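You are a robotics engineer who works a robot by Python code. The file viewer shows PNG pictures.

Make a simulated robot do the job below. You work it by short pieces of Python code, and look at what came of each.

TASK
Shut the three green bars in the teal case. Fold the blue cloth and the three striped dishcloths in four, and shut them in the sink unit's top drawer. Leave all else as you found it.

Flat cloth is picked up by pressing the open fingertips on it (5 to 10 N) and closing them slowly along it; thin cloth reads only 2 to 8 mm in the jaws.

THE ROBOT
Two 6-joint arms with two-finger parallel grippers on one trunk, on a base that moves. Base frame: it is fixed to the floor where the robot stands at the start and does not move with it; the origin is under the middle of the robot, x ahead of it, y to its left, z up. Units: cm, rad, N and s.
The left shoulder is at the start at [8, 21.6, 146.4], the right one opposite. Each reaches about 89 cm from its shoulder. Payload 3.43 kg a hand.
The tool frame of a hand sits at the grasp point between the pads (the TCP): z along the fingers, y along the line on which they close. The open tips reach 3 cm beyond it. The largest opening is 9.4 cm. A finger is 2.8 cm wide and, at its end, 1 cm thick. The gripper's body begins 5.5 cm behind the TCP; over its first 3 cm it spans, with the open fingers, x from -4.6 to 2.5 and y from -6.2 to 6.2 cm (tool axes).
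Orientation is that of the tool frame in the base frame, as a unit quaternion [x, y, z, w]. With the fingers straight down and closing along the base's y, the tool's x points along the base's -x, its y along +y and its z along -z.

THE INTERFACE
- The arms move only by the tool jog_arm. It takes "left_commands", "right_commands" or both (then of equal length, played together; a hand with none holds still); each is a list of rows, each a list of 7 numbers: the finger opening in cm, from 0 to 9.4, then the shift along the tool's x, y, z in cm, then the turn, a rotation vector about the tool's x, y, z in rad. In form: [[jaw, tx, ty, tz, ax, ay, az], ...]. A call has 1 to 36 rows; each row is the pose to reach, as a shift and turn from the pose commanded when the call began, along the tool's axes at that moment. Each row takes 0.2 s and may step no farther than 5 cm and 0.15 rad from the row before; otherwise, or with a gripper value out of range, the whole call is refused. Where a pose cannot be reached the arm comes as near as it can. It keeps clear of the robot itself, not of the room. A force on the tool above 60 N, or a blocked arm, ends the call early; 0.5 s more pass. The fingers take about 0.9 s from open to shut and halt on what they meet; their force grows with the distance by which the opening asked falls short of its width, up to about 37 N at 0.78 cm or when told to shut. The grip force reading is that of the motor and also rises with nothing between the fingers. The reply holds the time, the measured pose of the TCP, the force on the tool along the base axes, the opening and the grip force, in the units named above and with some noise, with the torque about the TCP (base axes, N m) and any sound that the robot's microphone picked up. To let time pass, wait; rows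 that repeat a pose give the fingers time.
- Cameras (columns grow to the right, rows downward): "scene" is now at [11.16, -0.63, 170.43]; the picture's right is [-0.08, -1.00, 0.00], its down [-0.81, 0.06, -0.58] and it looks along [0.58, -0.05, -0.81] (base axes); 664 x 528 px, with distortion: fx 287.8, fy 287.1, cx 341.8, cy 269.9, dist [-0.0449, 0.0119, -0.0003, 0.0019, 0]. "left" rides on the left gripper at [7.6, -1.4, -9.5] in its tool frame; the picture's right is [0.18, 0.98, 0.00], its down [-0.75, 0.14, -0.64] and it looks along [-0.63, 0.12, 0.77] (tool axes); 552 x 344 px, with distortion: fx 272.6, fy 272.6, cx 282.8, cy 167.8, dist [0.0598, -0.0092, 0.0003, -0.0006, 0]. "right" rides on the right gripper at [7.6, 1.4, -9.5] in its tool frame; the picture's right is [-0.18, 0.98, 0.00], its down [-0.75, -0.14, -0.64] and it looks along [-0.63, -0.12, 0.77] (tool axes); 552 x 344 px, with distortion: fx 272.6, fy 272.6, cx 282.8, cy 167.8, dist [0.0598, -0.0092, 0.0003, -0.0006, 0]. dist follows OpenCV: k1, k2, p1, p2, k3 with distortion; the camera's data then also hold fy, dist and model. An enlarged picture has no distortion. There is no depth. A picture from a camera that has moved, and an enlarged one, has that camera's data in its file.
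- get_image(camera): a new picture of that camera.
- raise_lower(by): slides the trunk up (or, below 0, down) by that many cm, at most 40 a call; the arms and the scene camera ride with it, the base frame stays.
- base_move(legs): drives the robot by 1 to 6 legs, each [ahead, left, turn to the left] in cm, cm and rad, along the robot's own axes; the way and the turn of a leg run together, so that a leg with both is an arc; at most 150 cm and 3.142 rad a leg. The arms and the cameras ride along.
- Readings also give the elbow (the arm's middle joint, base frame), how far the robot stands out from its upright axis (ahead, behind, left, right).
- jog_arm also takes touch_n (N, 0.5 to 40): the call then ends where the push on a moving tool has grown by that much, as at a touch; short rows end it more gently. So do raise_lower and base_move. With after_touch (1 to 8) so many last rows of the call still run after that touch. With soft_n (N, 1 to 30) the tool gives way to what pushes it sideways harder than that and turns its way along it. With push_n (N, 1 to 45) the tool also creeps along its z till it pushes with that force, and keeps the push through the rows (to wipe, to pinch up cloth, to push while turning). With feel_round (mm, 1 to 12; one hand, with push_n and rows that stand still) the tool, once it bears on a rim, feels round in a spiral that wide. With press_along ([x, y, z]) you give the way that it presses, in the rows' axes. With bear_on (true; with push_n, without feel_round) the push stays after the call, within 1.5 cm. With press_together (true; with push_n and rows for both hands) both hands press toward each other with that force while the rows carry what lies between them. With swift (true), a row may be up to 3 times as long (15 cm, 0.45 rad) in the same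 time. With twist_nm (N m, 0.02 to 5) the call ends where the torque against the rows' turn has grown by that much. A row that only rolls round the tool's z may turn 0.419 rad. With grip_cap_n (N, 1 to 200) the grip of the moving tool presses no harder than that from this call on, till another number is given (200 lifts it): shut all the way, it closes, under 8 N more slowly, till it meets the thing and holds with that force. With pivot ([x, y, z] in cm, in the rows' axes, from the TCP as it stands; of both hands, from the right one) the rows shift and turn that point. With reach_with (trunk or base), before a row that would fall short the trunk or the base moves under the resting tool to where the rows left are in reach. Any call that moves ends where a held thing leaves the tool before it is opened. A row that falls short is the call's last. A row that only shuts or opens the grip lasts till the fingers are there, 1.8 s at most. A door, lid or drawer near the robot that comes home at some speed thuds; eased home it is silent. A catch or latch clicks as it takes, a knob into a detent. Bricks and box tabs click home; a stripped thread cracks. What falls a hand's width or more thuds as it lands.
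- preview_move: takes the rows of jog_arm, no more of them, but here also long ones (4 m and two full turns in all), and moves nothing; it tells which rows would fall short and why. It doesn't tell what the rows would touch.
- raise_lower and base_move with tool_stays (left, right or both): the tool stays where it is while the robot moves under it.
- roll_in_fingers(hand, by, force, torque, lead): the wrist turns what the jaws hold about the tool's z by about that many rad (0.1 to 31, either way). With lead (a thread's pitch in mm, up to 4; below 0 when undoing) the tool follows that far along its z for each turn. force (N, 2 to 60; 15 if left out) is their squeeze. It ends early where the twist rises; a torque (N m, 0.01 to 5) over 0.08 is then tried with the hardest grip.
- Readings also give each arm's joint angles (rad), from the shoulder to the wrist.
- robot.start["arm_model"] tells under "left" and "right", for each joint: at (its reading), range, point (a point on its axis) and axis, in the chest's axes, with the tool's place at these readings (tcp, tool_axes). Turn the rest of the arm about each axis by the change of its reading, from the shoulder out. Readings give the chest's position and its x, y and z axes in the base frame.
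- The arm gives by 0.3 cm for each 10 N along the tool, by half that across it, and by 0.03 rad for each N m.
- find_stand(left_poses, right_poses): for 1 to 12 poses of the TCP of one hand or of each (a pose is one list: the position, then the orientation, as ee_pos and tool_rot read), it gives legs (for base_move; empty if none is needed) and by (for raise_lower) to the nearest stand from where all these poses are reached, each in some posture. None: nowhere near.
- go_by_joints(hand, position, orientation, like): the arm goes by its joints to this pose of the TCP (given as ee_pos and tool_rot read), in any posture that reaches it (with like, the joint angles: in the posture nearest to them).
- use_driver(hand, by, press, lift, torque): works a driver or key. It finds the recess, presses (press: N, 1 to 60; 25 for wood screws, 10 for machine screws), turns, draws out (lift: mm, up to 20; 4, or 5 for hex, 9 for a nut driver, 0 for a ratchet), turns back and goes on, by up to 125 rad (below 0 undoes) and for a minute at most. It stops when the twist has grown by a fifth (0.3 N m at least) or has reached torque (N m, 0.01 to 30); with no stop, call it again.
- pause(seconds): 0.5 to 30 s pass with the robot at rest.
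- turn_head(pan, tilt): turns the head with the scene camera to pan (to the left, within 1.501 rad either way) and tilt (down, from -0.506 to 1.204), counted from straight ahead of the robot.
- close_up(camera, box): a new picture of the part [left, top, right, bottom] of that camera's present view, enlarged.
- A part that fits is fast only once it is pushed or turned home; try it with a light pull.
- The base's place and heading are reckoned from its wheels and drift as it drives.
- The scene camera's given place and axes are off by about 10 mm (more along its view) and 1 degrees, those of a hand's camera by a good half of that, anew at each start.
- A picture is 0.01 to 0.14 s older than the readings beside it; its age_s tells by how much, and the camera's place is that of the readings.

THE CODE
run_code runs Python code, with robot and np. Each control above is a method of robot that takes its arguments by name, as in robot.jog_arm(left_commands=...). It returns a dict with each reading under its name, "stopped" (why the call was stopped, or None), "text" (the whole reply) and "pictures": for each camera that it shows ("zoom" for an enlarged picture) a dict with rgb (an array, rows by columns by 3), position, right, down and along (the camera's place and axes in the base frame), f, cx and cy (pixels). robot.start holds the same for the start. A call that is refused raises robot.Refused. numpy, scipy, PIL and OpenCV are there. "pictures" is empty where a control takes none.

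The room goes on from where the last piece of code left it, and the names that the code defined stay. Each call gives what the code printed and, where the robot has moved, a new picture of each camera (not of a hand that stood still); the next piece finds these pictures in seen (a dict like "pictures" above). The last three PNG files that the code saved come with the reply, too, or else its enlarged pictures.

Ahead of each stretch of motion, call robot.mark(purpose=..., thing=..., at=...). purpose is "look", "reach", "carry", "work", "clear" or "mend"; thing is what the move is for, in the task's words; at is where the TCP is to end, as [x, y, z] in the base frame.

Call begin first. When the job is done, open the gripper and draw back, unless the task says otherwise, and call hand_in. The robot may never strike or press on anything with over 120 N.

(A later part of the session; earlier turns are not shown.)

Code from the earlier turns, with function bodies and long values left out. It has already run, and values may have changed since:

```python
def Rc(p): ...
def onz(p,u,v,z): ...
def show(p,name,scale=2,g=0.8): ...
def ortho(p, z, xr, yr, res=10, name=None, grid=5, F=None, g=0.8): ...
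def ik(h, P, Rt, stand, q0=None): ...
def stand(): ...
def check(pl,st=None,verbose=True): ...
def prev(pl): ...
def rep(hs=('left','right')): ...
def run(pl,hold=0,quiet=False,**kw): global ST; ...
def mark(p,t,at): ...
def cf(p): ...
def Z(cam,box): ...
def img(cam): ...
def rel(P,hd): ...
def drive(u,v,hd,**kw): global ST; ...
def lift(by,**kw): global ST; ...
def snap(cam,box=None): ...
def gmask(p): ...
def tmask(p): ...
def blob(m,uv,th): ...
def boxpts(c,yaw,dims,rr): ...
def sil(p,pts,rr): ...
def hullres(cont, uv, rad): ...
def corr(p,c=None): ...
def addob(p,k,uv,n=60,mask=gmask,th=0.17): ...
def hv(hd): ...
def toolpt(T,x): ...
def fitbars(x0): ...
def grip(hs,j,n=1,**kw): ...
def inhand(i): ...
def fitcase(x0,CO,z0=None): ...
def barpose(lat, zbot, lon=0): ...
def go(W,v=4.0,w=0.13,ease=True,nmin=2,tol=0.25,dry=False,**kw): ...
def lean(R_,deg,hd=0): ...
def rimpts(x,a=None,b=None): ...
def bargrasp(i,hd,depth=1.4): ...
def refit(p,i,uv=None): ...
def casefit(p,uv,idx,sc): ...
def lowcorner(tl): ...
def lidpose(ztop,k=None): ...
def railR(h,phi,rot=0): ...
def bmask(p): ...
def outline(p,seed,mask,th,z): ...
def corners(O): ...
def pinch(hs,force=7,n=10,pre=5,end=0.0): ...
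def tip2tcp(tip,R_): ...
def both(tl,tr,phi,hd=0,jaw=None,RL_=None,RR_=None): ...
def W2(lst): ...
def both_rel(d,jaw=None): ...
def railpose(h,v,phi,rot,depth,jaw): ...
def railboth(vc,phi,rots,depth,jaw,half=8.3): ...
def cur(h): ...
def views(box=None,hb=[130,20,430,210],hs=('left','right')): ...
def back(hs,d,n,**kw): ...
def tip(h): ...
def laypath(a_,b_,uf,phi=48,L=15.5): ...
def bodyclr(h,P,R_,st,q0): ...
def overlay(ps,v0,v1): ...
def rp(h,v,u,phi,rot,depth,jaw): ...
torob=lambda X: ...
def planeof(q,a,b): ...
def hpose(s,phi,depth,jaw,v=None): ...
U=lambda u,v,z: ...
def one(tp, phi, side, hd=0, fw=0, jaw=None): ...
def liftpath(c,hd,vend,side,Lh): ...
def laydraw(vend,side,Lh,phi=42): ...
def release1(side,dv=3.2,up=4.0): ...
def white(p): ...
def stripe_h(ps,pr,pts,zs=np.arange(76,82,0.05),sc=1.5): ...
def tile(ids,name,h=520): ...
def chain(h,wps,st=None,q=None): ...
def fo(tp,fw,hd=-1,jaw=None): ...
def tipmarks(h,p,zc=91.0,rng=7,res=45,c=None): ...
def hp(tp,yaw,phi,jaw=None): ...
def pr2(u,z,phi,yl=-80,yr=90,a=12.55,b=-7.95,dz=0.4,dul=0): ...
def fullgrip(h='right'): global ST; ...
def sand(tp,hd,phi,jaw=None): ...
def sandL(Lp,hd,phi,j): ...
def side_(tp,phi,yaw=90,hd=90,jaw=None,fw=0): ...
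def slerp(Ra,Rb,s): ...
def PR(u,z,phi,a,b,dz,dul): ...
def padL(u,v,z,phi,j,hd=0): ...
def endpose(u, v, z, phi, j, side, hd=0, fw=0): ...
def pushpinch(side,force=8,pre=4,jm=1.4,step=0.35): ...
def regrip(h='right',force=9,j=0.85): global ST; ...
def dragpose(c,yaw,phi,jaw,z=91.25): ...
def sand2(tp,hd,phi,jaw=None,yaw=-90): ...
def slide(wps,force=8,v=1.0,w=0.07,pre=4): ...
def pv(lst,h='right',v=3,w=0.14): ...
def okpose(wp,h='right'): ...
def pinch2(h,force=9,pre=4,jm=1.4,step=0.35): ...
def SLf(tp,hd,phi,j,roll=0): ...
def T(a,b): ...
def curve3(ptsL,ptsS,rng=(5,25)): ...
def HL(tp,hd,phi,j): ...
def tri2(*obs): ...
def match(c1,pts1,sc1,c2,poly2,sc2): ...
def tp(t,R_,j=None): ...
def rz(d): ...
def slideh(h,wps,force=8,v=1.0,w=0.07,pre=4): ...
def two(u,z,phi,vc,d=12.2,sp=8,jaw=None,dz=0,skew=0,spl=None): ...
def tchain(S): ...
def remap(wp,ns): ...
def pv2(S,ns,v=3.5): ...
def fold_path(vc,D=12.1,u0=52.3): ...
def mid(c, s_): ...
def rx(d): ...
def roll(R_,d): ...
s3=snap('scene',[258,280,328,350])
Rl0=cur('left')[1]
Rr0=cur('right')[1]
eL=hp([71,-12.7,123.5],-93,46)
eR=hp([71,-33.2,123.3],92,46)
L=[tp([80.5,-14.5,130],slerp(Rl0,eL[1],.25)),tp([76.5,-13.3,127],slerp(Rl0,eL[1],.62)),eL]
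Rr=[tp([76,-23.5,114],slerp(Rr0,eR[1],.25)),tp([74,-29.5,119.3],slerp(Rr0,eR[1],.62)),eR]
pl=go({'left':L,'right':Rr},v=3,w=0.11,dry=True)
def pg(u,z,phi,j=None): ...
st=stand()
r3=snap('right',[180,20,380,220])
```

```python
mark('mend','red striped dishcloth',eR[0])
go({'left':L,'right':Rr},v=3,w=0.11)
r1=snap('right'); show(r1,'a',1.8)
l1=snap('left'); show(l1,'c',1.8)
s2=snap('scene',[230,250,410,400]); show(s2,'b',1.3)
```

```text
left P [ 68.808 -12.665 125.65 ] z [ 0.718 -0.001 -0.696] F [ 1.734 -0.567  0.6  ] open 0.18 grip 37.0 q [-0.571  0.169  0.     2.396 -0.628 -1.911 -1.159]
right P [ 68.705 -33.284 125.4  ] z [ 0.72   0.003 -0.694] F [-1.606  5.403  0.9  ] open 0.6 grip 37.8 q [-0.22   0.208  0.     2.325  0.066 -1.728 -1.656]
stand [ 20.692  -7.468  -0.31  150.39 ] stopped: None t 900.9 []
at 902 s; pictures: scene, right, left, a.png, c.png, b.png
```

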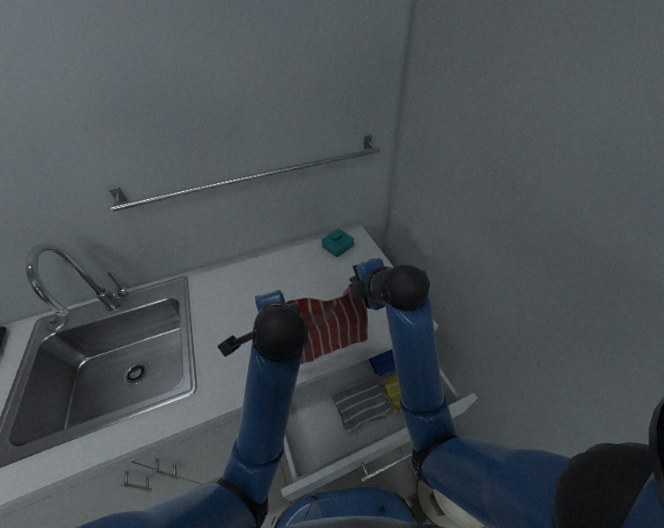

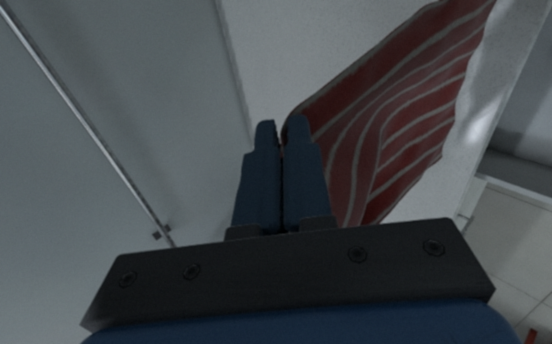

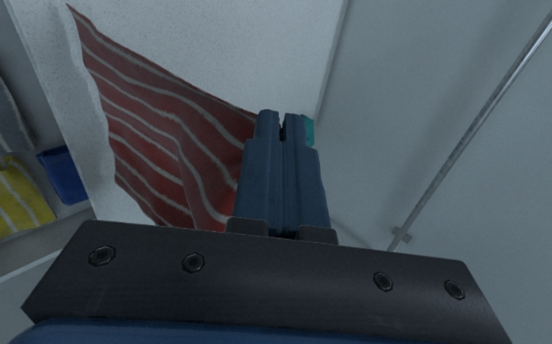

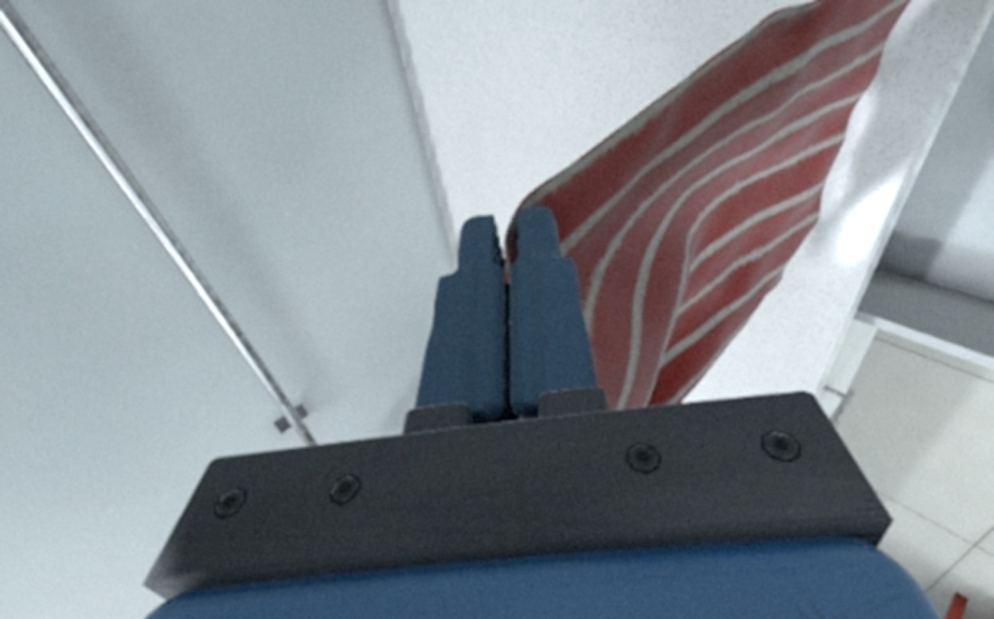

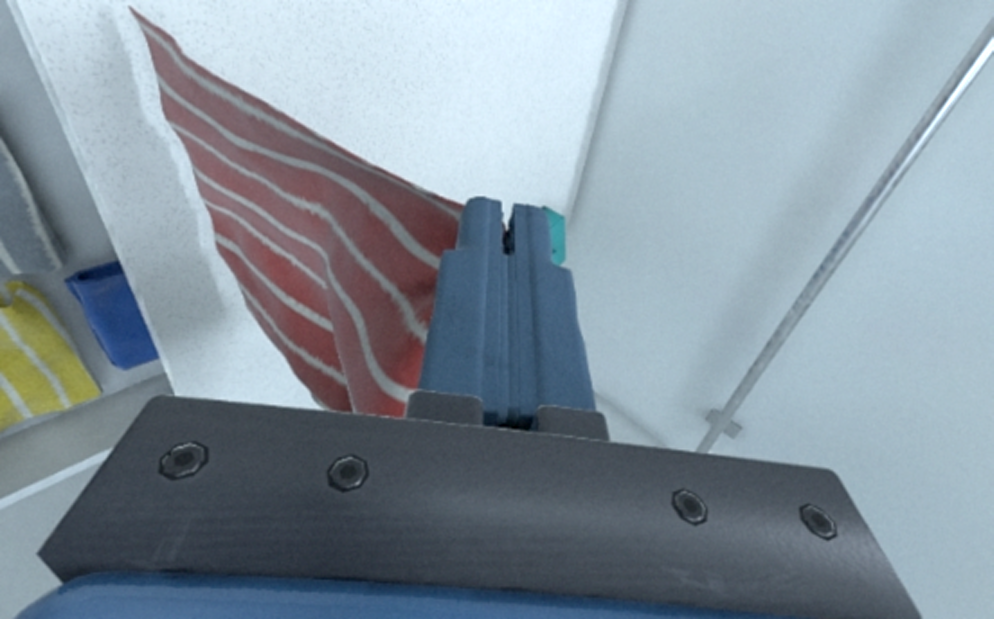

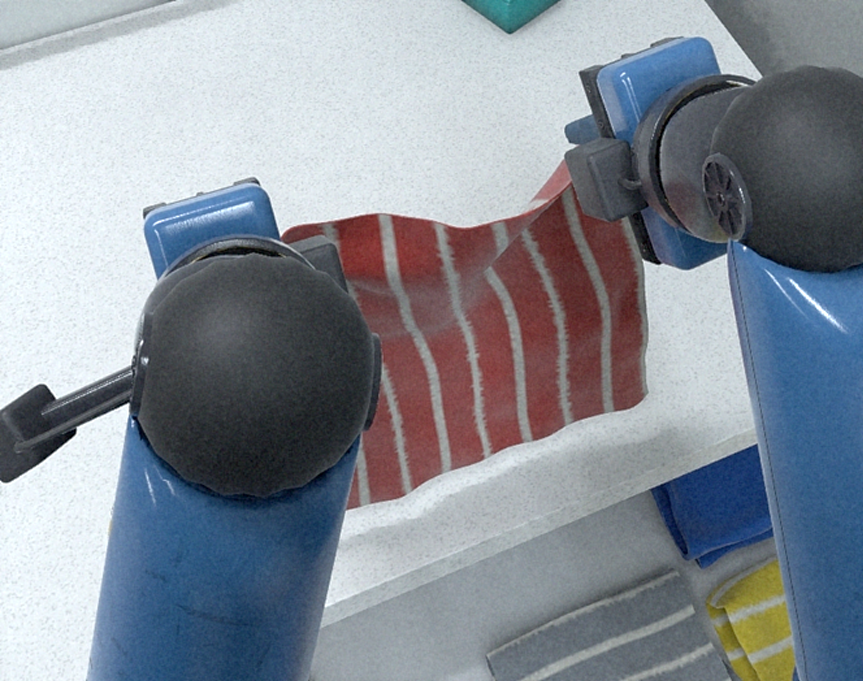

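```python
rep()
print(tip('left'),tip('right'))
s=snap('scene'); show(s,'s1',1.6)
l=snap('left'); show(l,'l1',1.8)
r=snap('right'); show(r,'r1',1.8)
pl=go(W2([pg(71.4,122.3,44),pg(73,119.9,44),pg(76.2,117.3,43),pg(81,113.3,42),pg(86.4,108.3,41),pg(90.8,103.9,41)]),v=2.6,dry=True)
```

```text
left P [ 68.808 -12.665 125.65 ] z [ 0.718 -0.001 -0.696] F [ 1.734 -0.567  0.6  ] open 0.18 grip 37.0 q [-0.571  0.169  0.     2.396 -0.628 -1.911 -1.159]
right P [ 68.705 -33.284 125.4  ] z [ 0.72   0.003 -0.694] F [-1.606  5.403  0.9  ] open 0.6 grip 37.8 q [-0.22   0.208  0.     2.325  0.066 -1.728 -1.656]
stand [ 20.692  -7.468  -0.31  150.39 ] stopped: None t 900.9 []
[ 71.  -12.7 123.5] [ 71.  -33.2 123.3]
left n 13 err 0.00 row 12 wrist min -1.91 max -1.20 elbow 1.51..2.38 q end [-0.206  0.32   0.     1.509 -0.353 -1.204 -1.07 ]
right n 13 err 0.00 row 10 wrist min -1.74 max -0.98 elbow 1.16..2.30 q end [-0.249  0.54   0.     1.157  0.048 -0.983 -1.661]
left rows 13 ik err 0.00 max dq 0.10 q end [-0.206  0.32   0.     1.509 -0.353 -1.204 -1.07 ] elbow [ 47.838   3.29  117.176] arm low over counter 119.9 cam low 113.6
right rows 13 ik err 0.00 max dq 0.13 q end [-0.249  0.54   0.     1.157  0.048 -0.983 -1.661] elbow [ 43.483 -31.761 121.224] arm low over counter 121.4 cam low 113.3
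every row is in reach
at 905 s; pictures: scene, s1.png, l1.png, r1.png
```

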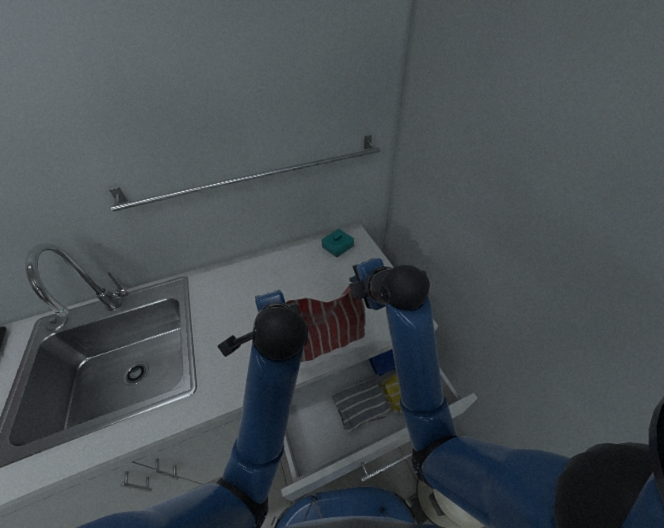

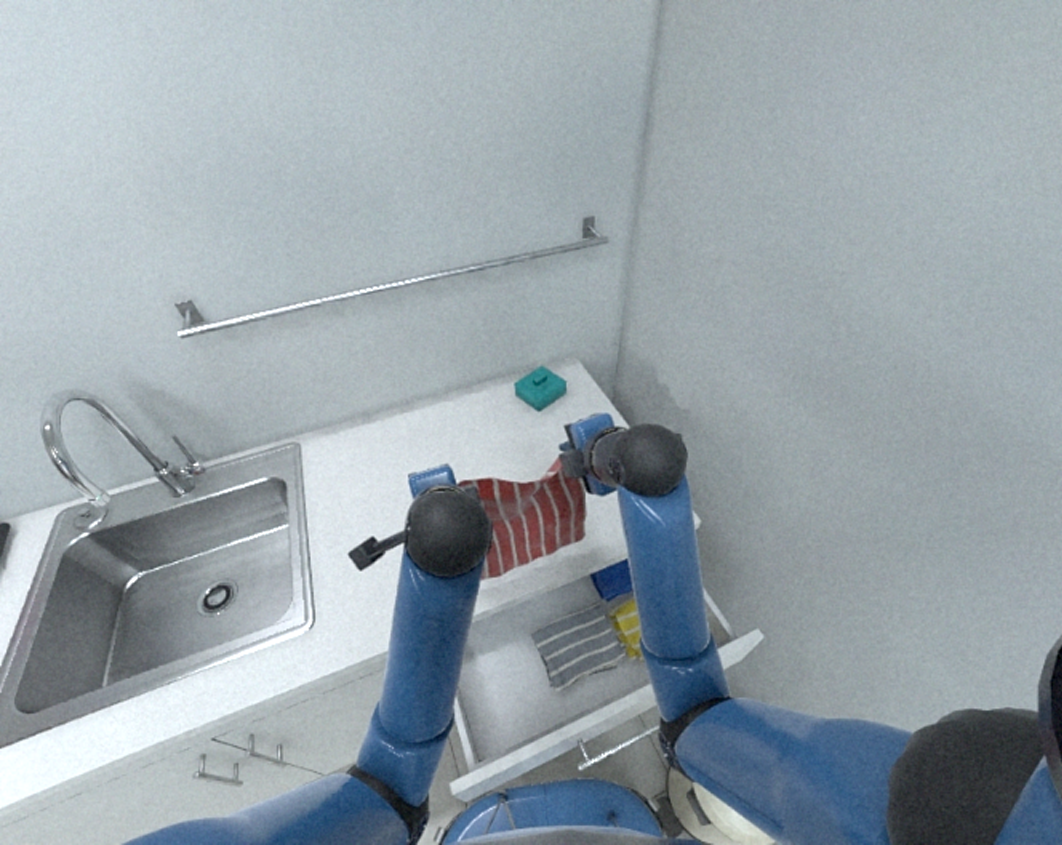

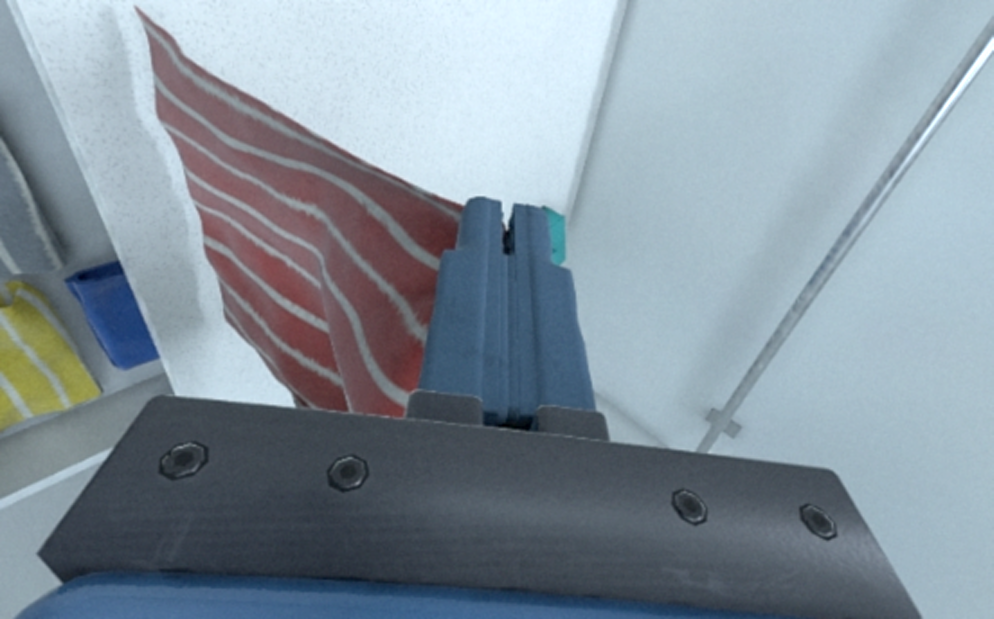

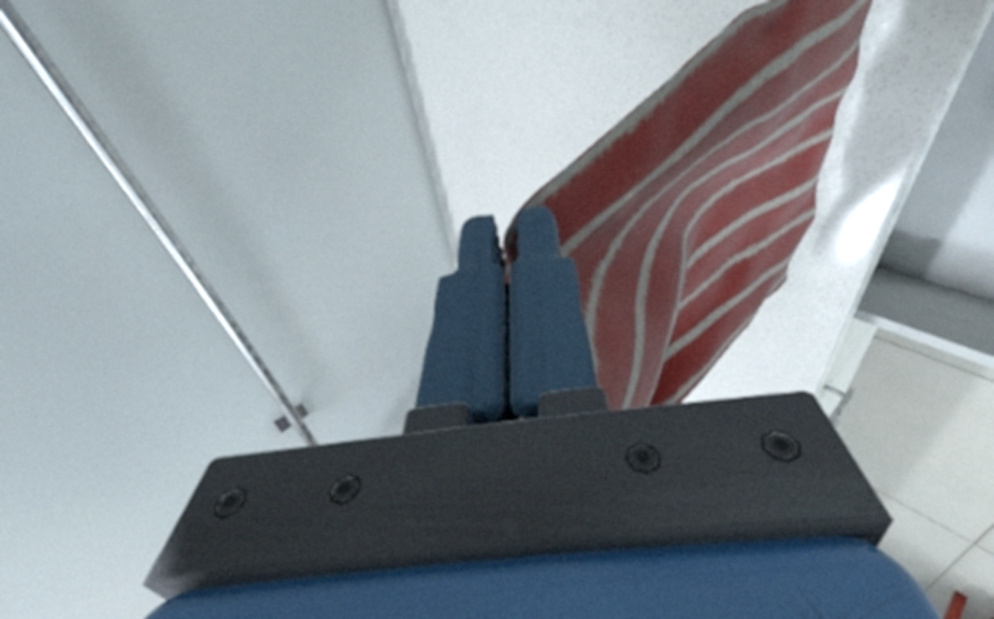

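```python
s2=snap('scene',[230,250,410,400]); show(s2,'s2',1.3)
print(s2['rgb'].shape)
lc=corr(l); rc=corr(r); sc=corr(s)
print('BL on z 91..94', [onz(lc,135/1.8,7/1.8,z).round(1) for z in (91,92,93,94)])
print('BL tri', tri2((lc,135/1.8,7/1.8),(rc,785/1.8,280/1.8)))
```

```text
(524, 664, 3)
BL on z 91..94 [array([ 72.5, -14.1,  91. ]), array([ 72.2, -13.8,  92. ]), array([ 71.9, -13.6,  93. ]), array([ 71.7, -13.4,  94. ])]
BL tri (array([ 71.365, -13.311,  94.258]), 0.21965112738401302)
at 906 s; pictures: s2.png
```

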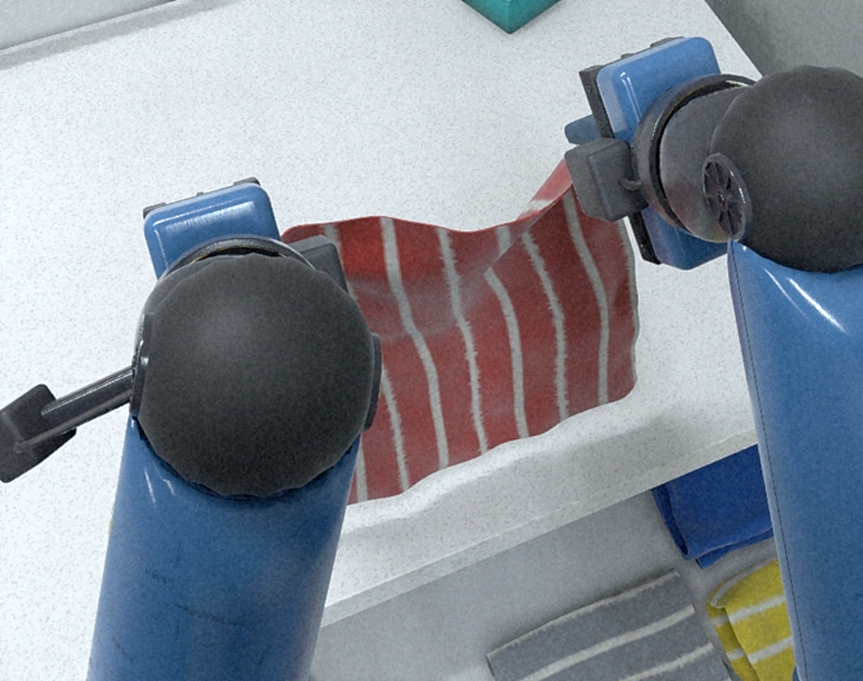

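```python
s2c=corr(s2)
print('BR',tri2((lc,225/1.8,318/1.8),(s2c,632/1.3,392/1.3)))
match(s2c,[(405,490),(445,467),(485,450),(525,437),(563,420),(603,402)],1.3,lc,[(135,7),(152,60),(160,120),(180,165),(200,220),(205,245),(220,285),(225,318)],1.8)
match(s2c,[(405,490),(445,467),(485,450),(525,437),(563,420),(603,402)],1.3,rc,[(868,0),(855,65),(835,110),(830,150),(817,180),(813,215),(790,260),(785,280)],1.8)
```

```text
BR (array([ 71.046, -36.973,  93.791]), 0.20580102074372583)
(405, 490) [([72.1, -19.8, 90.6], [158.0, 103.0], 0.01)]
(445, 467) [([71.6, -22.8, 92.6], [176.0, 157.0], 0.03)]
(485, 450) [([72.0, -25.9, 91.9], [190.0, 192.0], 0.01)]
(525, 437) [([72.5, -29.2, 90.4], [200.0, 219.0], 0.02)]
(563, 420) [([72.1, -32.1, 91.4], [209.0, 255.0], 0.02)]
(603, 402) [([72.4, -35.5, 90.8], [219.0, 282.0], 0.02)]
(405, 490) [([70.6, -19.5, 93.8], [813.0, 215.0], 0.0)]
(445, 467) [([71.0, -22.6, 93.9], [818.0, 178.0], 0.0)]
(485, 450) [([70.5, -25.4, 94.9], [830.0, 147.0], 0.0)]
(525, 437) [([71.2, -28.7, 93.0], [846.0, 86.0], 0.01)]
(563, 420) [([71.1, -31.6, 93.2], [861.0, 37.0], 0.01)]
(603, 402) [([70.5, -34.1, 95.4], [868.0, 0.0], 0.27)]
at 906 s; pictures: none, as the robot has not moved
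```

```python
def pg(u,z,phi,j=None,vl=-12.3,vr=-33.9): return (hp([u,vl,z+0.1],-92,phi,j),hp([u,vr,z-0.1],91,phi,j))
mark('work','red striped dishcloth (first fold)',pg(90.8,103.9,41)[0][0])
go(W2([pg(71.4,122.3,44,None,-12.55,-33.45),pg(73,119.9,44),pg(76.2,117.3,43),pg(81,113.3,42),pg(86.4,108.3,41),pg(90.8,103.9,41)]),v=2.6)
s=snap('scene',[230,250,410,400]); show(s,'s1',1.3)
l=snap('left'); show(l,'l1',1.8)
r=snap('right'); show(r,'r1',1.8)
```

```text
left P [ 88.788 -12.377 106.29 ] z [ 0.656 -0.002 -0.755] F [ 0.651 -3.032  2.2  ] open 0.18 grip 37.6 q [-0.208  0.319  0.     1.513 -0.354 -1.206 -1.07 ]
right P [ 88.784 -33.881 106.2  ] z [ 0.659  0.002 -0.752] F [-2.053  4.459  1.8  ] open 0.6 grip 37.4 q [-0.244  0.534  0.     1.169  0.054 -0.984 -1.665]
stand [ 20.71   -7.481  -0.31  150.39 ] stopped: None t 909.0 []
at 910 s; pictures: scene, right, left, s1.png, l1.png, r1.png
```

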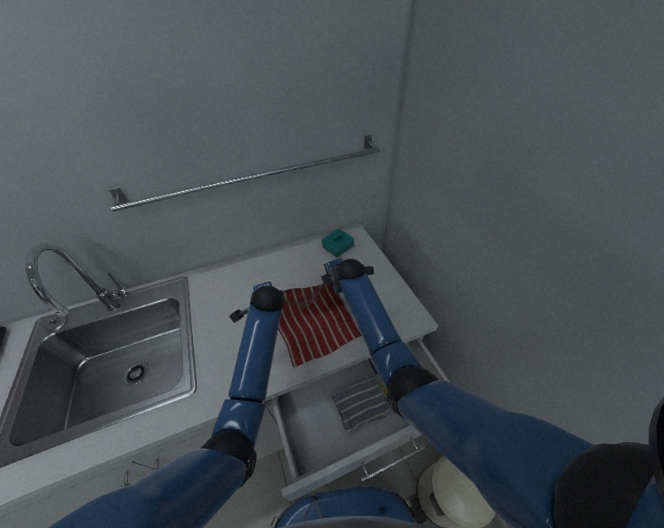

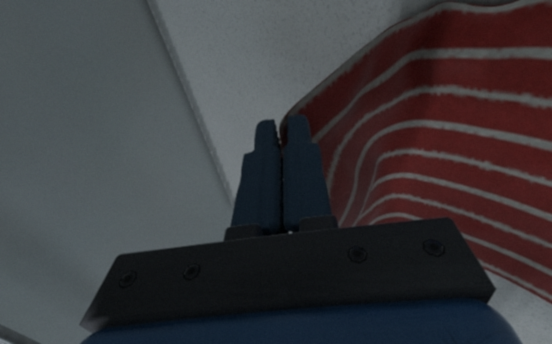

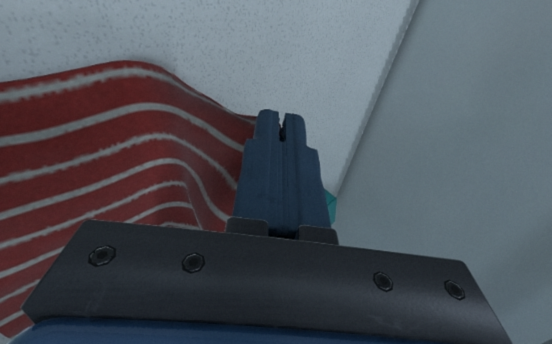

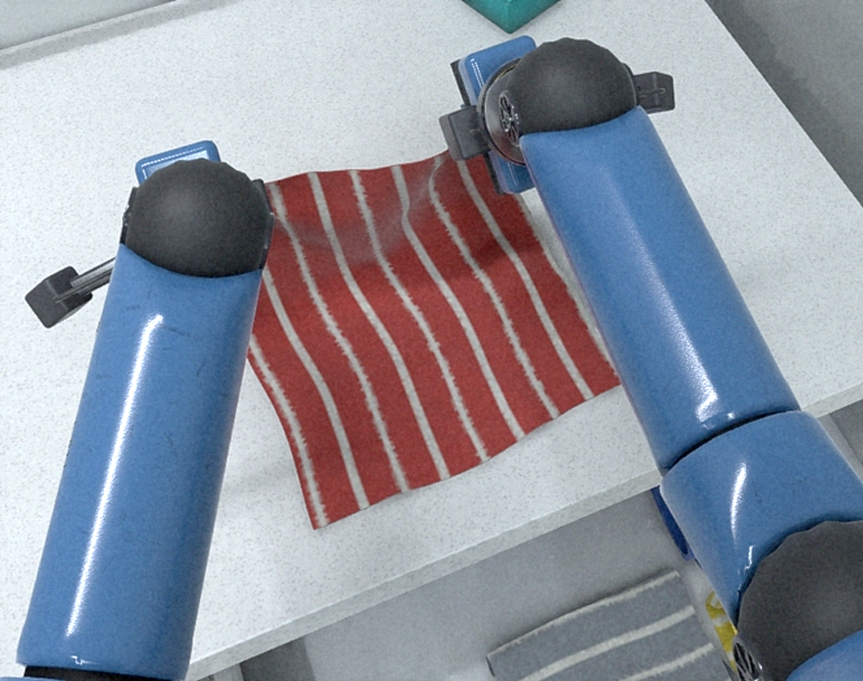

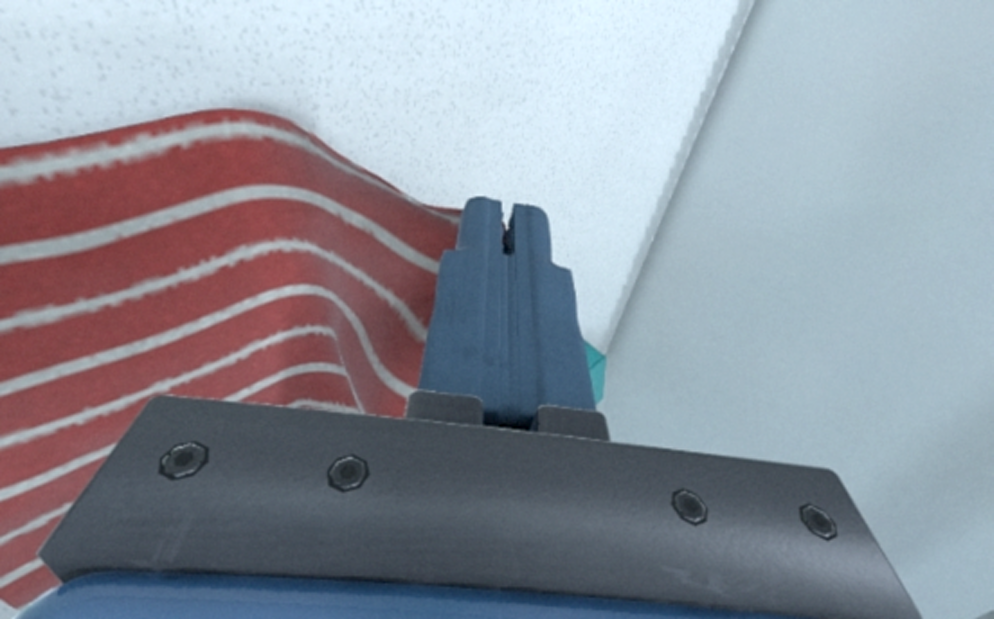

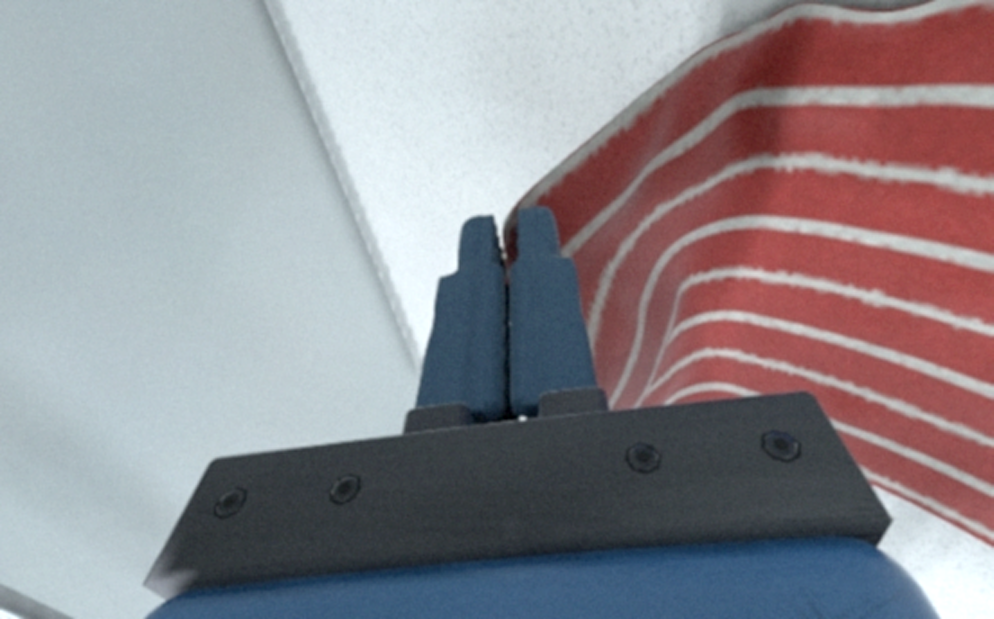

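```python
sc=corr(s); lc=corr(l); rc=corr(r)
ortho(sc,91.1,(64,98),(-44,-4),20,'o1',2)
for q in [(314,529),(362,508),(407,490),(447,476),(487,459),(522,438),(556,417),(590,398),(619,385),(297,470),(275,405),(250,365)]:
    print(q,onz(sc,q[0]/1.3,q[1]/1.3,91.1).round(1))
print('L edge',[onz(lc,a/1.8,b/1.8,91.1).round(1) for a,b in[(0,148),(100,130),(200,112),(240,108)]])
print('R edge',[onz(rc,a/1.8,b/1.8,91.1).round(1) for a,b in[(960,0),(890,10),(800,5)]])
print('L edge from R',[onz(rc,a/1.8,b/1.8,91.1).round(1) for a,b in[(993,545),(930,510),(870,482)]])
```

```text
(314, 529) [ 71.8 -13.2  91.1]
(362, 508) [ 71.9 -16.6  91.1]
(407, 490) [ 71.8 -19.9  91.1]
(447, 476) [ 71.6 -22.9  91.1]
(487, 459) [ 71.7 -25.9  91.1]
(522, 438) [ 72.1 -28.8  91.1]
(556, 417) [ 72.6 -31.8  91.1]
(590, 398) [ 73.  -34.7  91.1]
(619, 385) [ 73.  -37.1  91.1]
(297, 470) [ 76.5 -13.4  91.1]
(275, 405) [ 82.  -13.5  91.1]
(250, 365) [ 86.  -12.7  91.1]
L edge [array([ 81.2, -13.5,  91.1]), array([ 83.7, -13.2,  91.1]), array([ 86.8, -12.9,  91.1]), array([ 88.2, -12.9,  91.1])]
R edge [array([ 83.1, -37.5,  91.1]), array([ 84.7, -37.3,  91.1]), array([ 87.4, -37.6,  91.1])]
L edge from R [array([ 74.2, -13.3,  91.1]), array([ 76.7, -13.8,  91.1]), array([ 79.3, -13.8,  91.1])]
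at 910 s; pictures: o1.png
```

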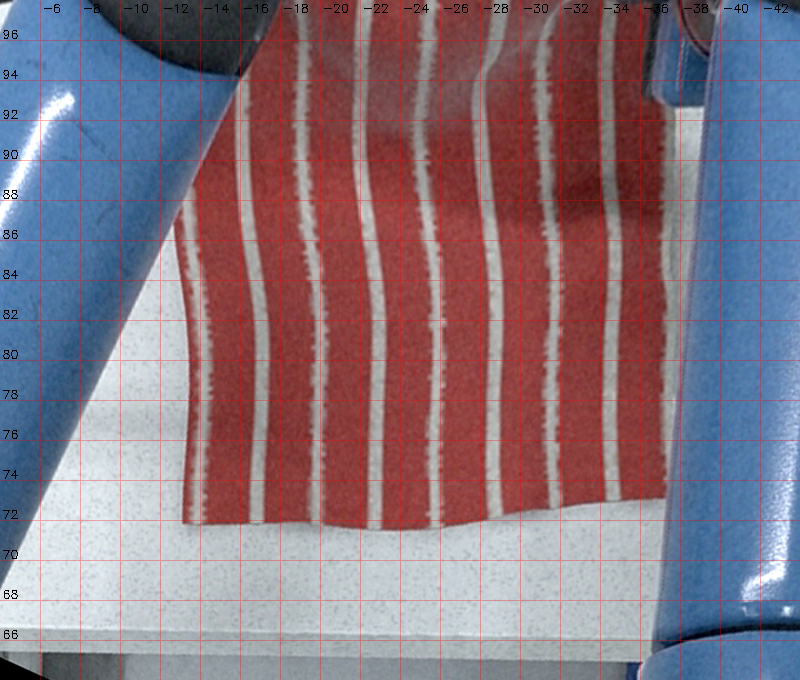

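```python
for z in (102.5,104,105):
    print(z,[onz(sc,a/1.3,b/1.3,z).round(1)[:2].tolist() for a,b in [(273,181),(312,172),(354,170),(395,166),(432,160),(452,152)]])
l2=snap('left',[190,80,360,200]); show(l2,'l2',1.3)
r2=snap('right',[220,80,390,200]); show(r2,'r2',1.3)
s2=snap('scene',[275,265,355,325]); show(s2,'s2',1.3)
```

```text
102.5 [[92.8, -18.3], [92.4, -21.2], [91.3, -24.0], [90.4, -26.9], [89.8, -29.6], [89.9, -31.2]]
104 [[91.5, -18.2], [91.2, -21.0], [90.1, -23.8], [89.2, -26.6], [88.6, -29.2], [88.7, -30.8]]
105 [[90.7, -18.1], [90.3, -20.8], [89.3, -23.6], [88.4, -26.4], [87.8, -29.0], [87.9, -30.6]]
at 910 s; pictures: l2.png, r2.png, s2.png
```

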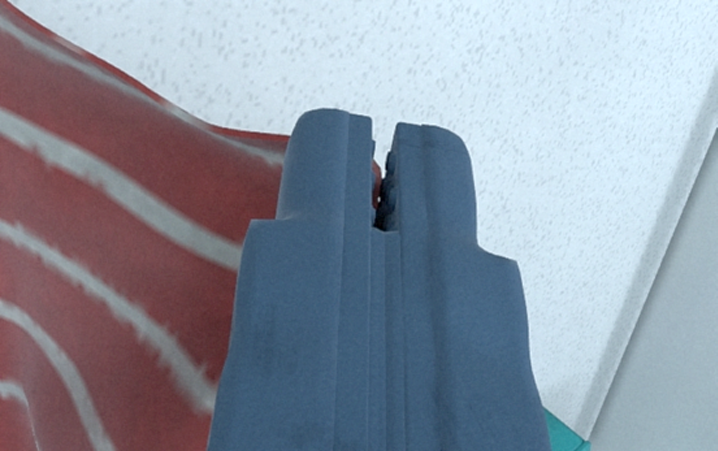

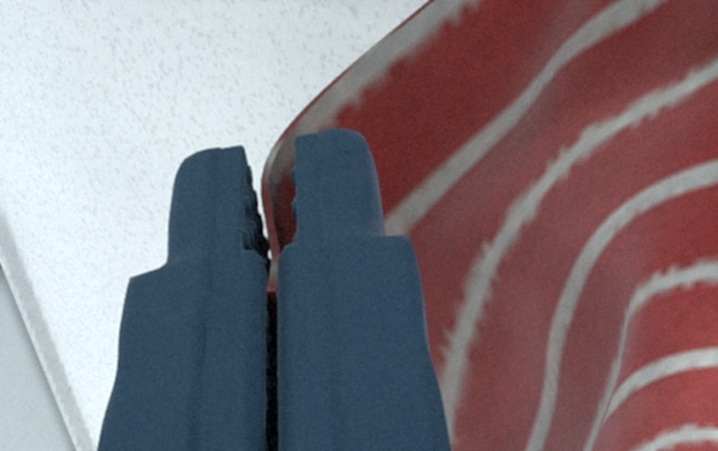

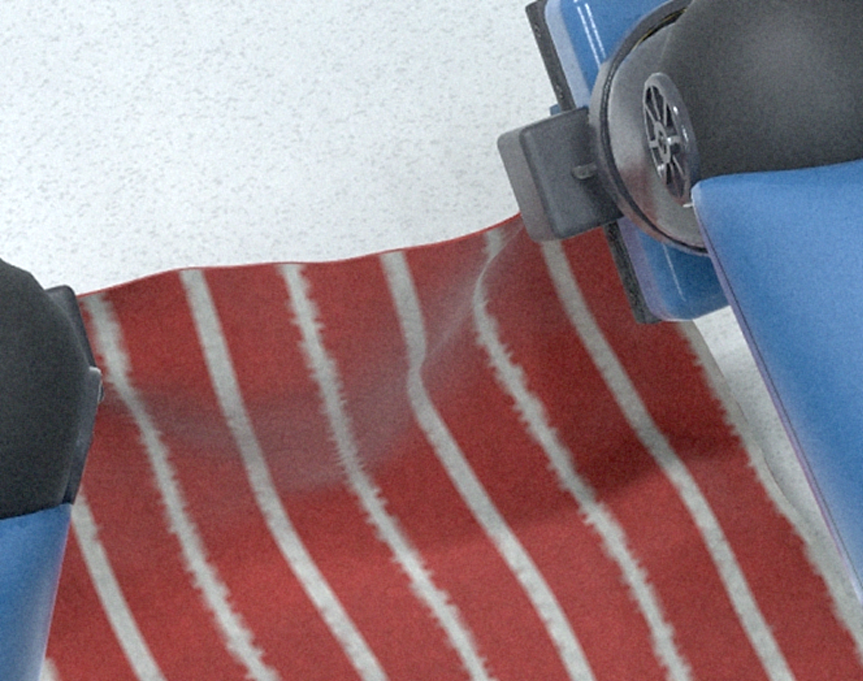

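```python
def pr(u,z,phi,j=None,vl=-13.9,vr=-35.8,sk=0): return (hp([u-sk/2,vl,z+0.1],-92,phi,j),hp([u+sk/2,vr,z-0.1],91,phi,j))
W=W2([pr(87.8,103.7,39,None,-12.9,-34.6,0.3),pr(81.6,99.3,37,None,-13.7,-35.5,0.8),pr(77.6,95.3,35,None,-13.9,-35.75,1.2),pr(74.3,92.55,35,None,-13.9,-35.75,1.3)])
mark('work','red striped dishcloth (first fold)',W['left'][-1][0])
go(W,v=2.4)
s=snap('scene',[250,270,400,390]); show(s,'s1',1.3)
l=snap('left'); show(l,'l1',1.8)
r=snap('right'); show(r,'r1',1.8)
```

```text
left P [ 71.929 -13.959  95.11 ] z [ 0.572 -0.    -0.82 ] F [ 2.222 -1.35   0.5  ] open 0.18 grip 37.1 q [-0.463 -0.009  0.     1.628 -0.445 -1.19  -0.763]
right P [ 73.265 -35.758  94.95 ] z [ 0.577  0.003 -0.817] F [-0.419  5.222  2.2  ] open 0.6 grip 36.9 q [-0.175  0.126  0.     1.463  0.096 -0.979 -1.751]
stand [ 20.75   -7.487  -0.31  150.39 ] stopped: None t 912.2 []
at 912 s; pictures: scene, right, left, s1.png, l1.png, r1.png
```

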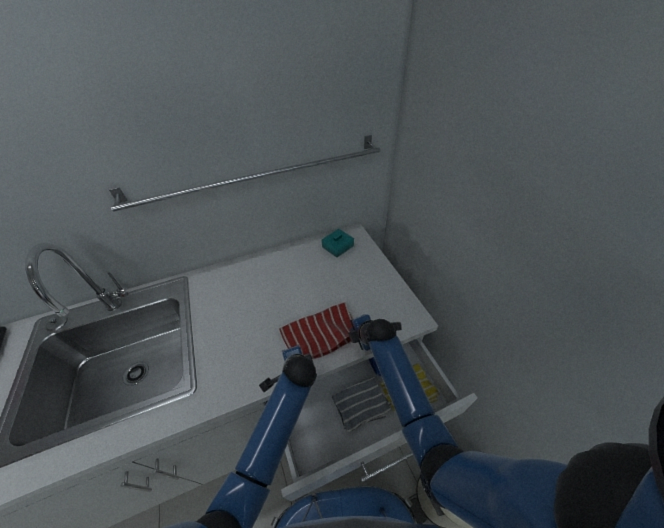

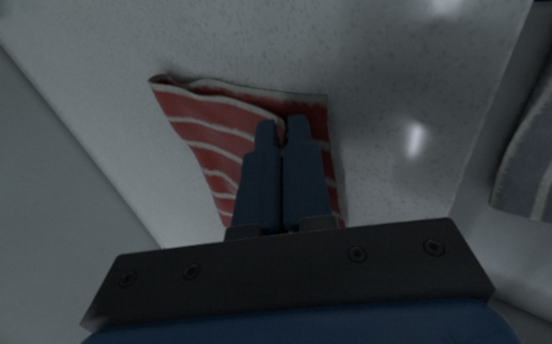

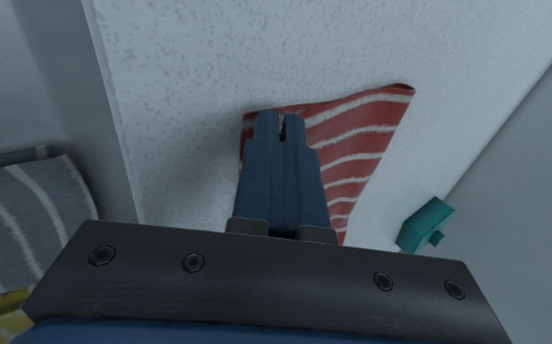

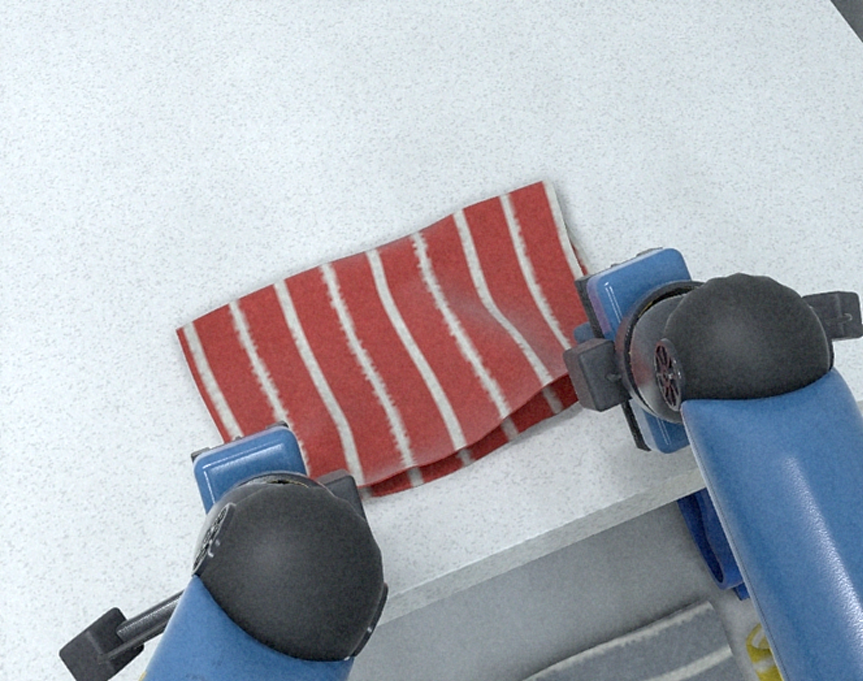

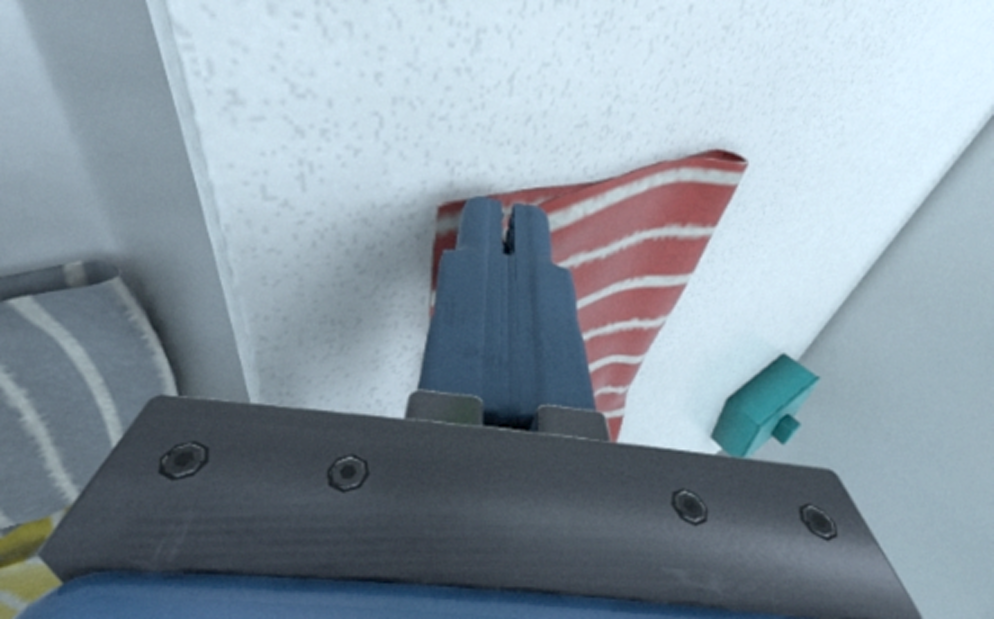

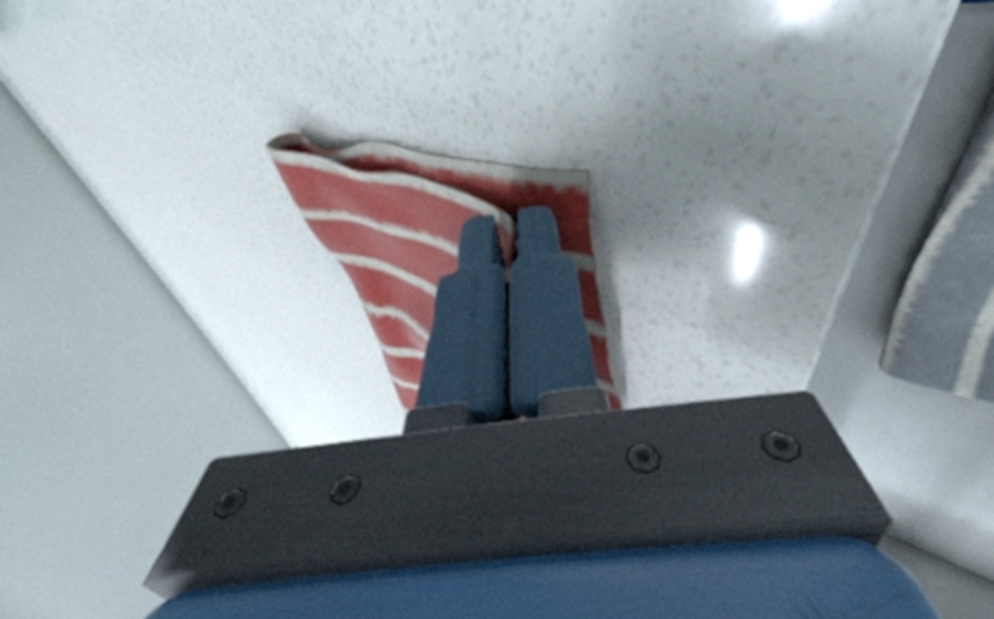

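```python
sc=corr(s); lc=corr(l); rc=corr(r)
print('corners',onz(lc,438/1.8,207/1.8,91.1),onz(rc,588/1.8,171/1.8,91.1))
print('fold',onz(lc,745/1.8,160/1.8,91.8),onz(rc,268/1.8,146/1.8,91.8))
for q,z in [((365,487),92),((415,468),91.8),((464,448),91.8),((503,420),92.5),((546,387),93.5)]: print('top',onz(sc,q[0]/1.3,q[1]/1.3,z).round(1))
for q in [(372,497),(415,487),(467,464),(513,440),(558,415)]: print('low',onz(sc,q[0]/1.3,q[1]/1.3,91.1).round(1))
ortho(sc,91.4,(64,94),(-44,-6),20,'o1',2)
```

```text
corners [ 72.337 -13.34   91.1  ] [ 72.963 -38.117  91.1  ]
fold [ 87.564 -13.668  91.8  ] [ 88.524 -37.432  91.8  ]
top [ 72.4 -19.8  92. ]
top [ 72.4 -22.8  91.8]
top [ 72.3 -25.7  91.8]
top [ 72.7 -28.3  92.5]
top [ 73.  -31.2  93.5]
low [ 72.1 -20.   91.1]
low [ 71.6 -22.4  91.1]
low [ 71.7 -25.6  91.1]
low [ 72.  -28.6  91.1]
low [ 72.3 -31.6  91.1]
at 912 s; pictures: o1.png
```

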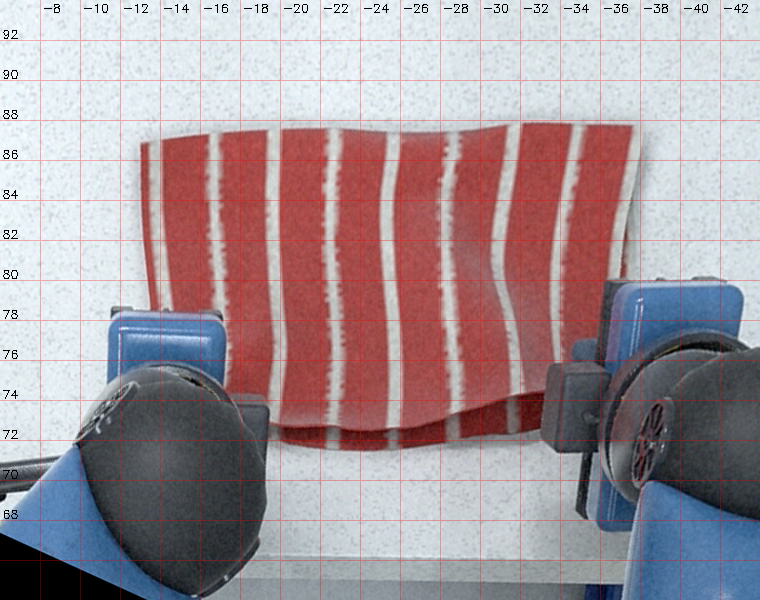

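```python
W=W2([pr(72.3,93.0,35,2.4,-13.9,-35.75,1.3),pr(70.3,94.6,35,2.4,-13.9,-35.75,1.3),pr(68.8,98,35,2.4,-13.9,-35.75,1.3)])
mark('clear','red striped dishcloth',W['left'][-1][0])
grip(['left','right'],2.4,quiet=True)
go(W,v=2.2)
s=snap('scene',[250,270,400,390]); show(s,'s1',1.3)
l=snap('left'); show(l,'l1',1.8)
r=snap('right'); show(r,'r1',1.8)
```

```text
left P [ 66.436 -13.892 100.64 ] z [ 0.572 -0.    -0.82 ] F [-0.12  -0.791 -0.2  ] open 2.39 grip 0.0 q [-0.581 -0.11   0.     1.906 -0.469 -1.403 -0.733]
right P [ 67.754 -35.81  100.45 ] z [ 0.577  0.003 -0.817] F [-2.227  3.98   1.1  ] open 2.39 grip 0.0 q [-0.154 -0.026  0.     1.812  0.101 -1.18  -1.754]
stand [ 20.758  -7.498  -0.31  150.39 ] stopped: None t 914.6 []
at 915 s; pictures: scene, right, left, s1.png, l1.png, r1.png
```

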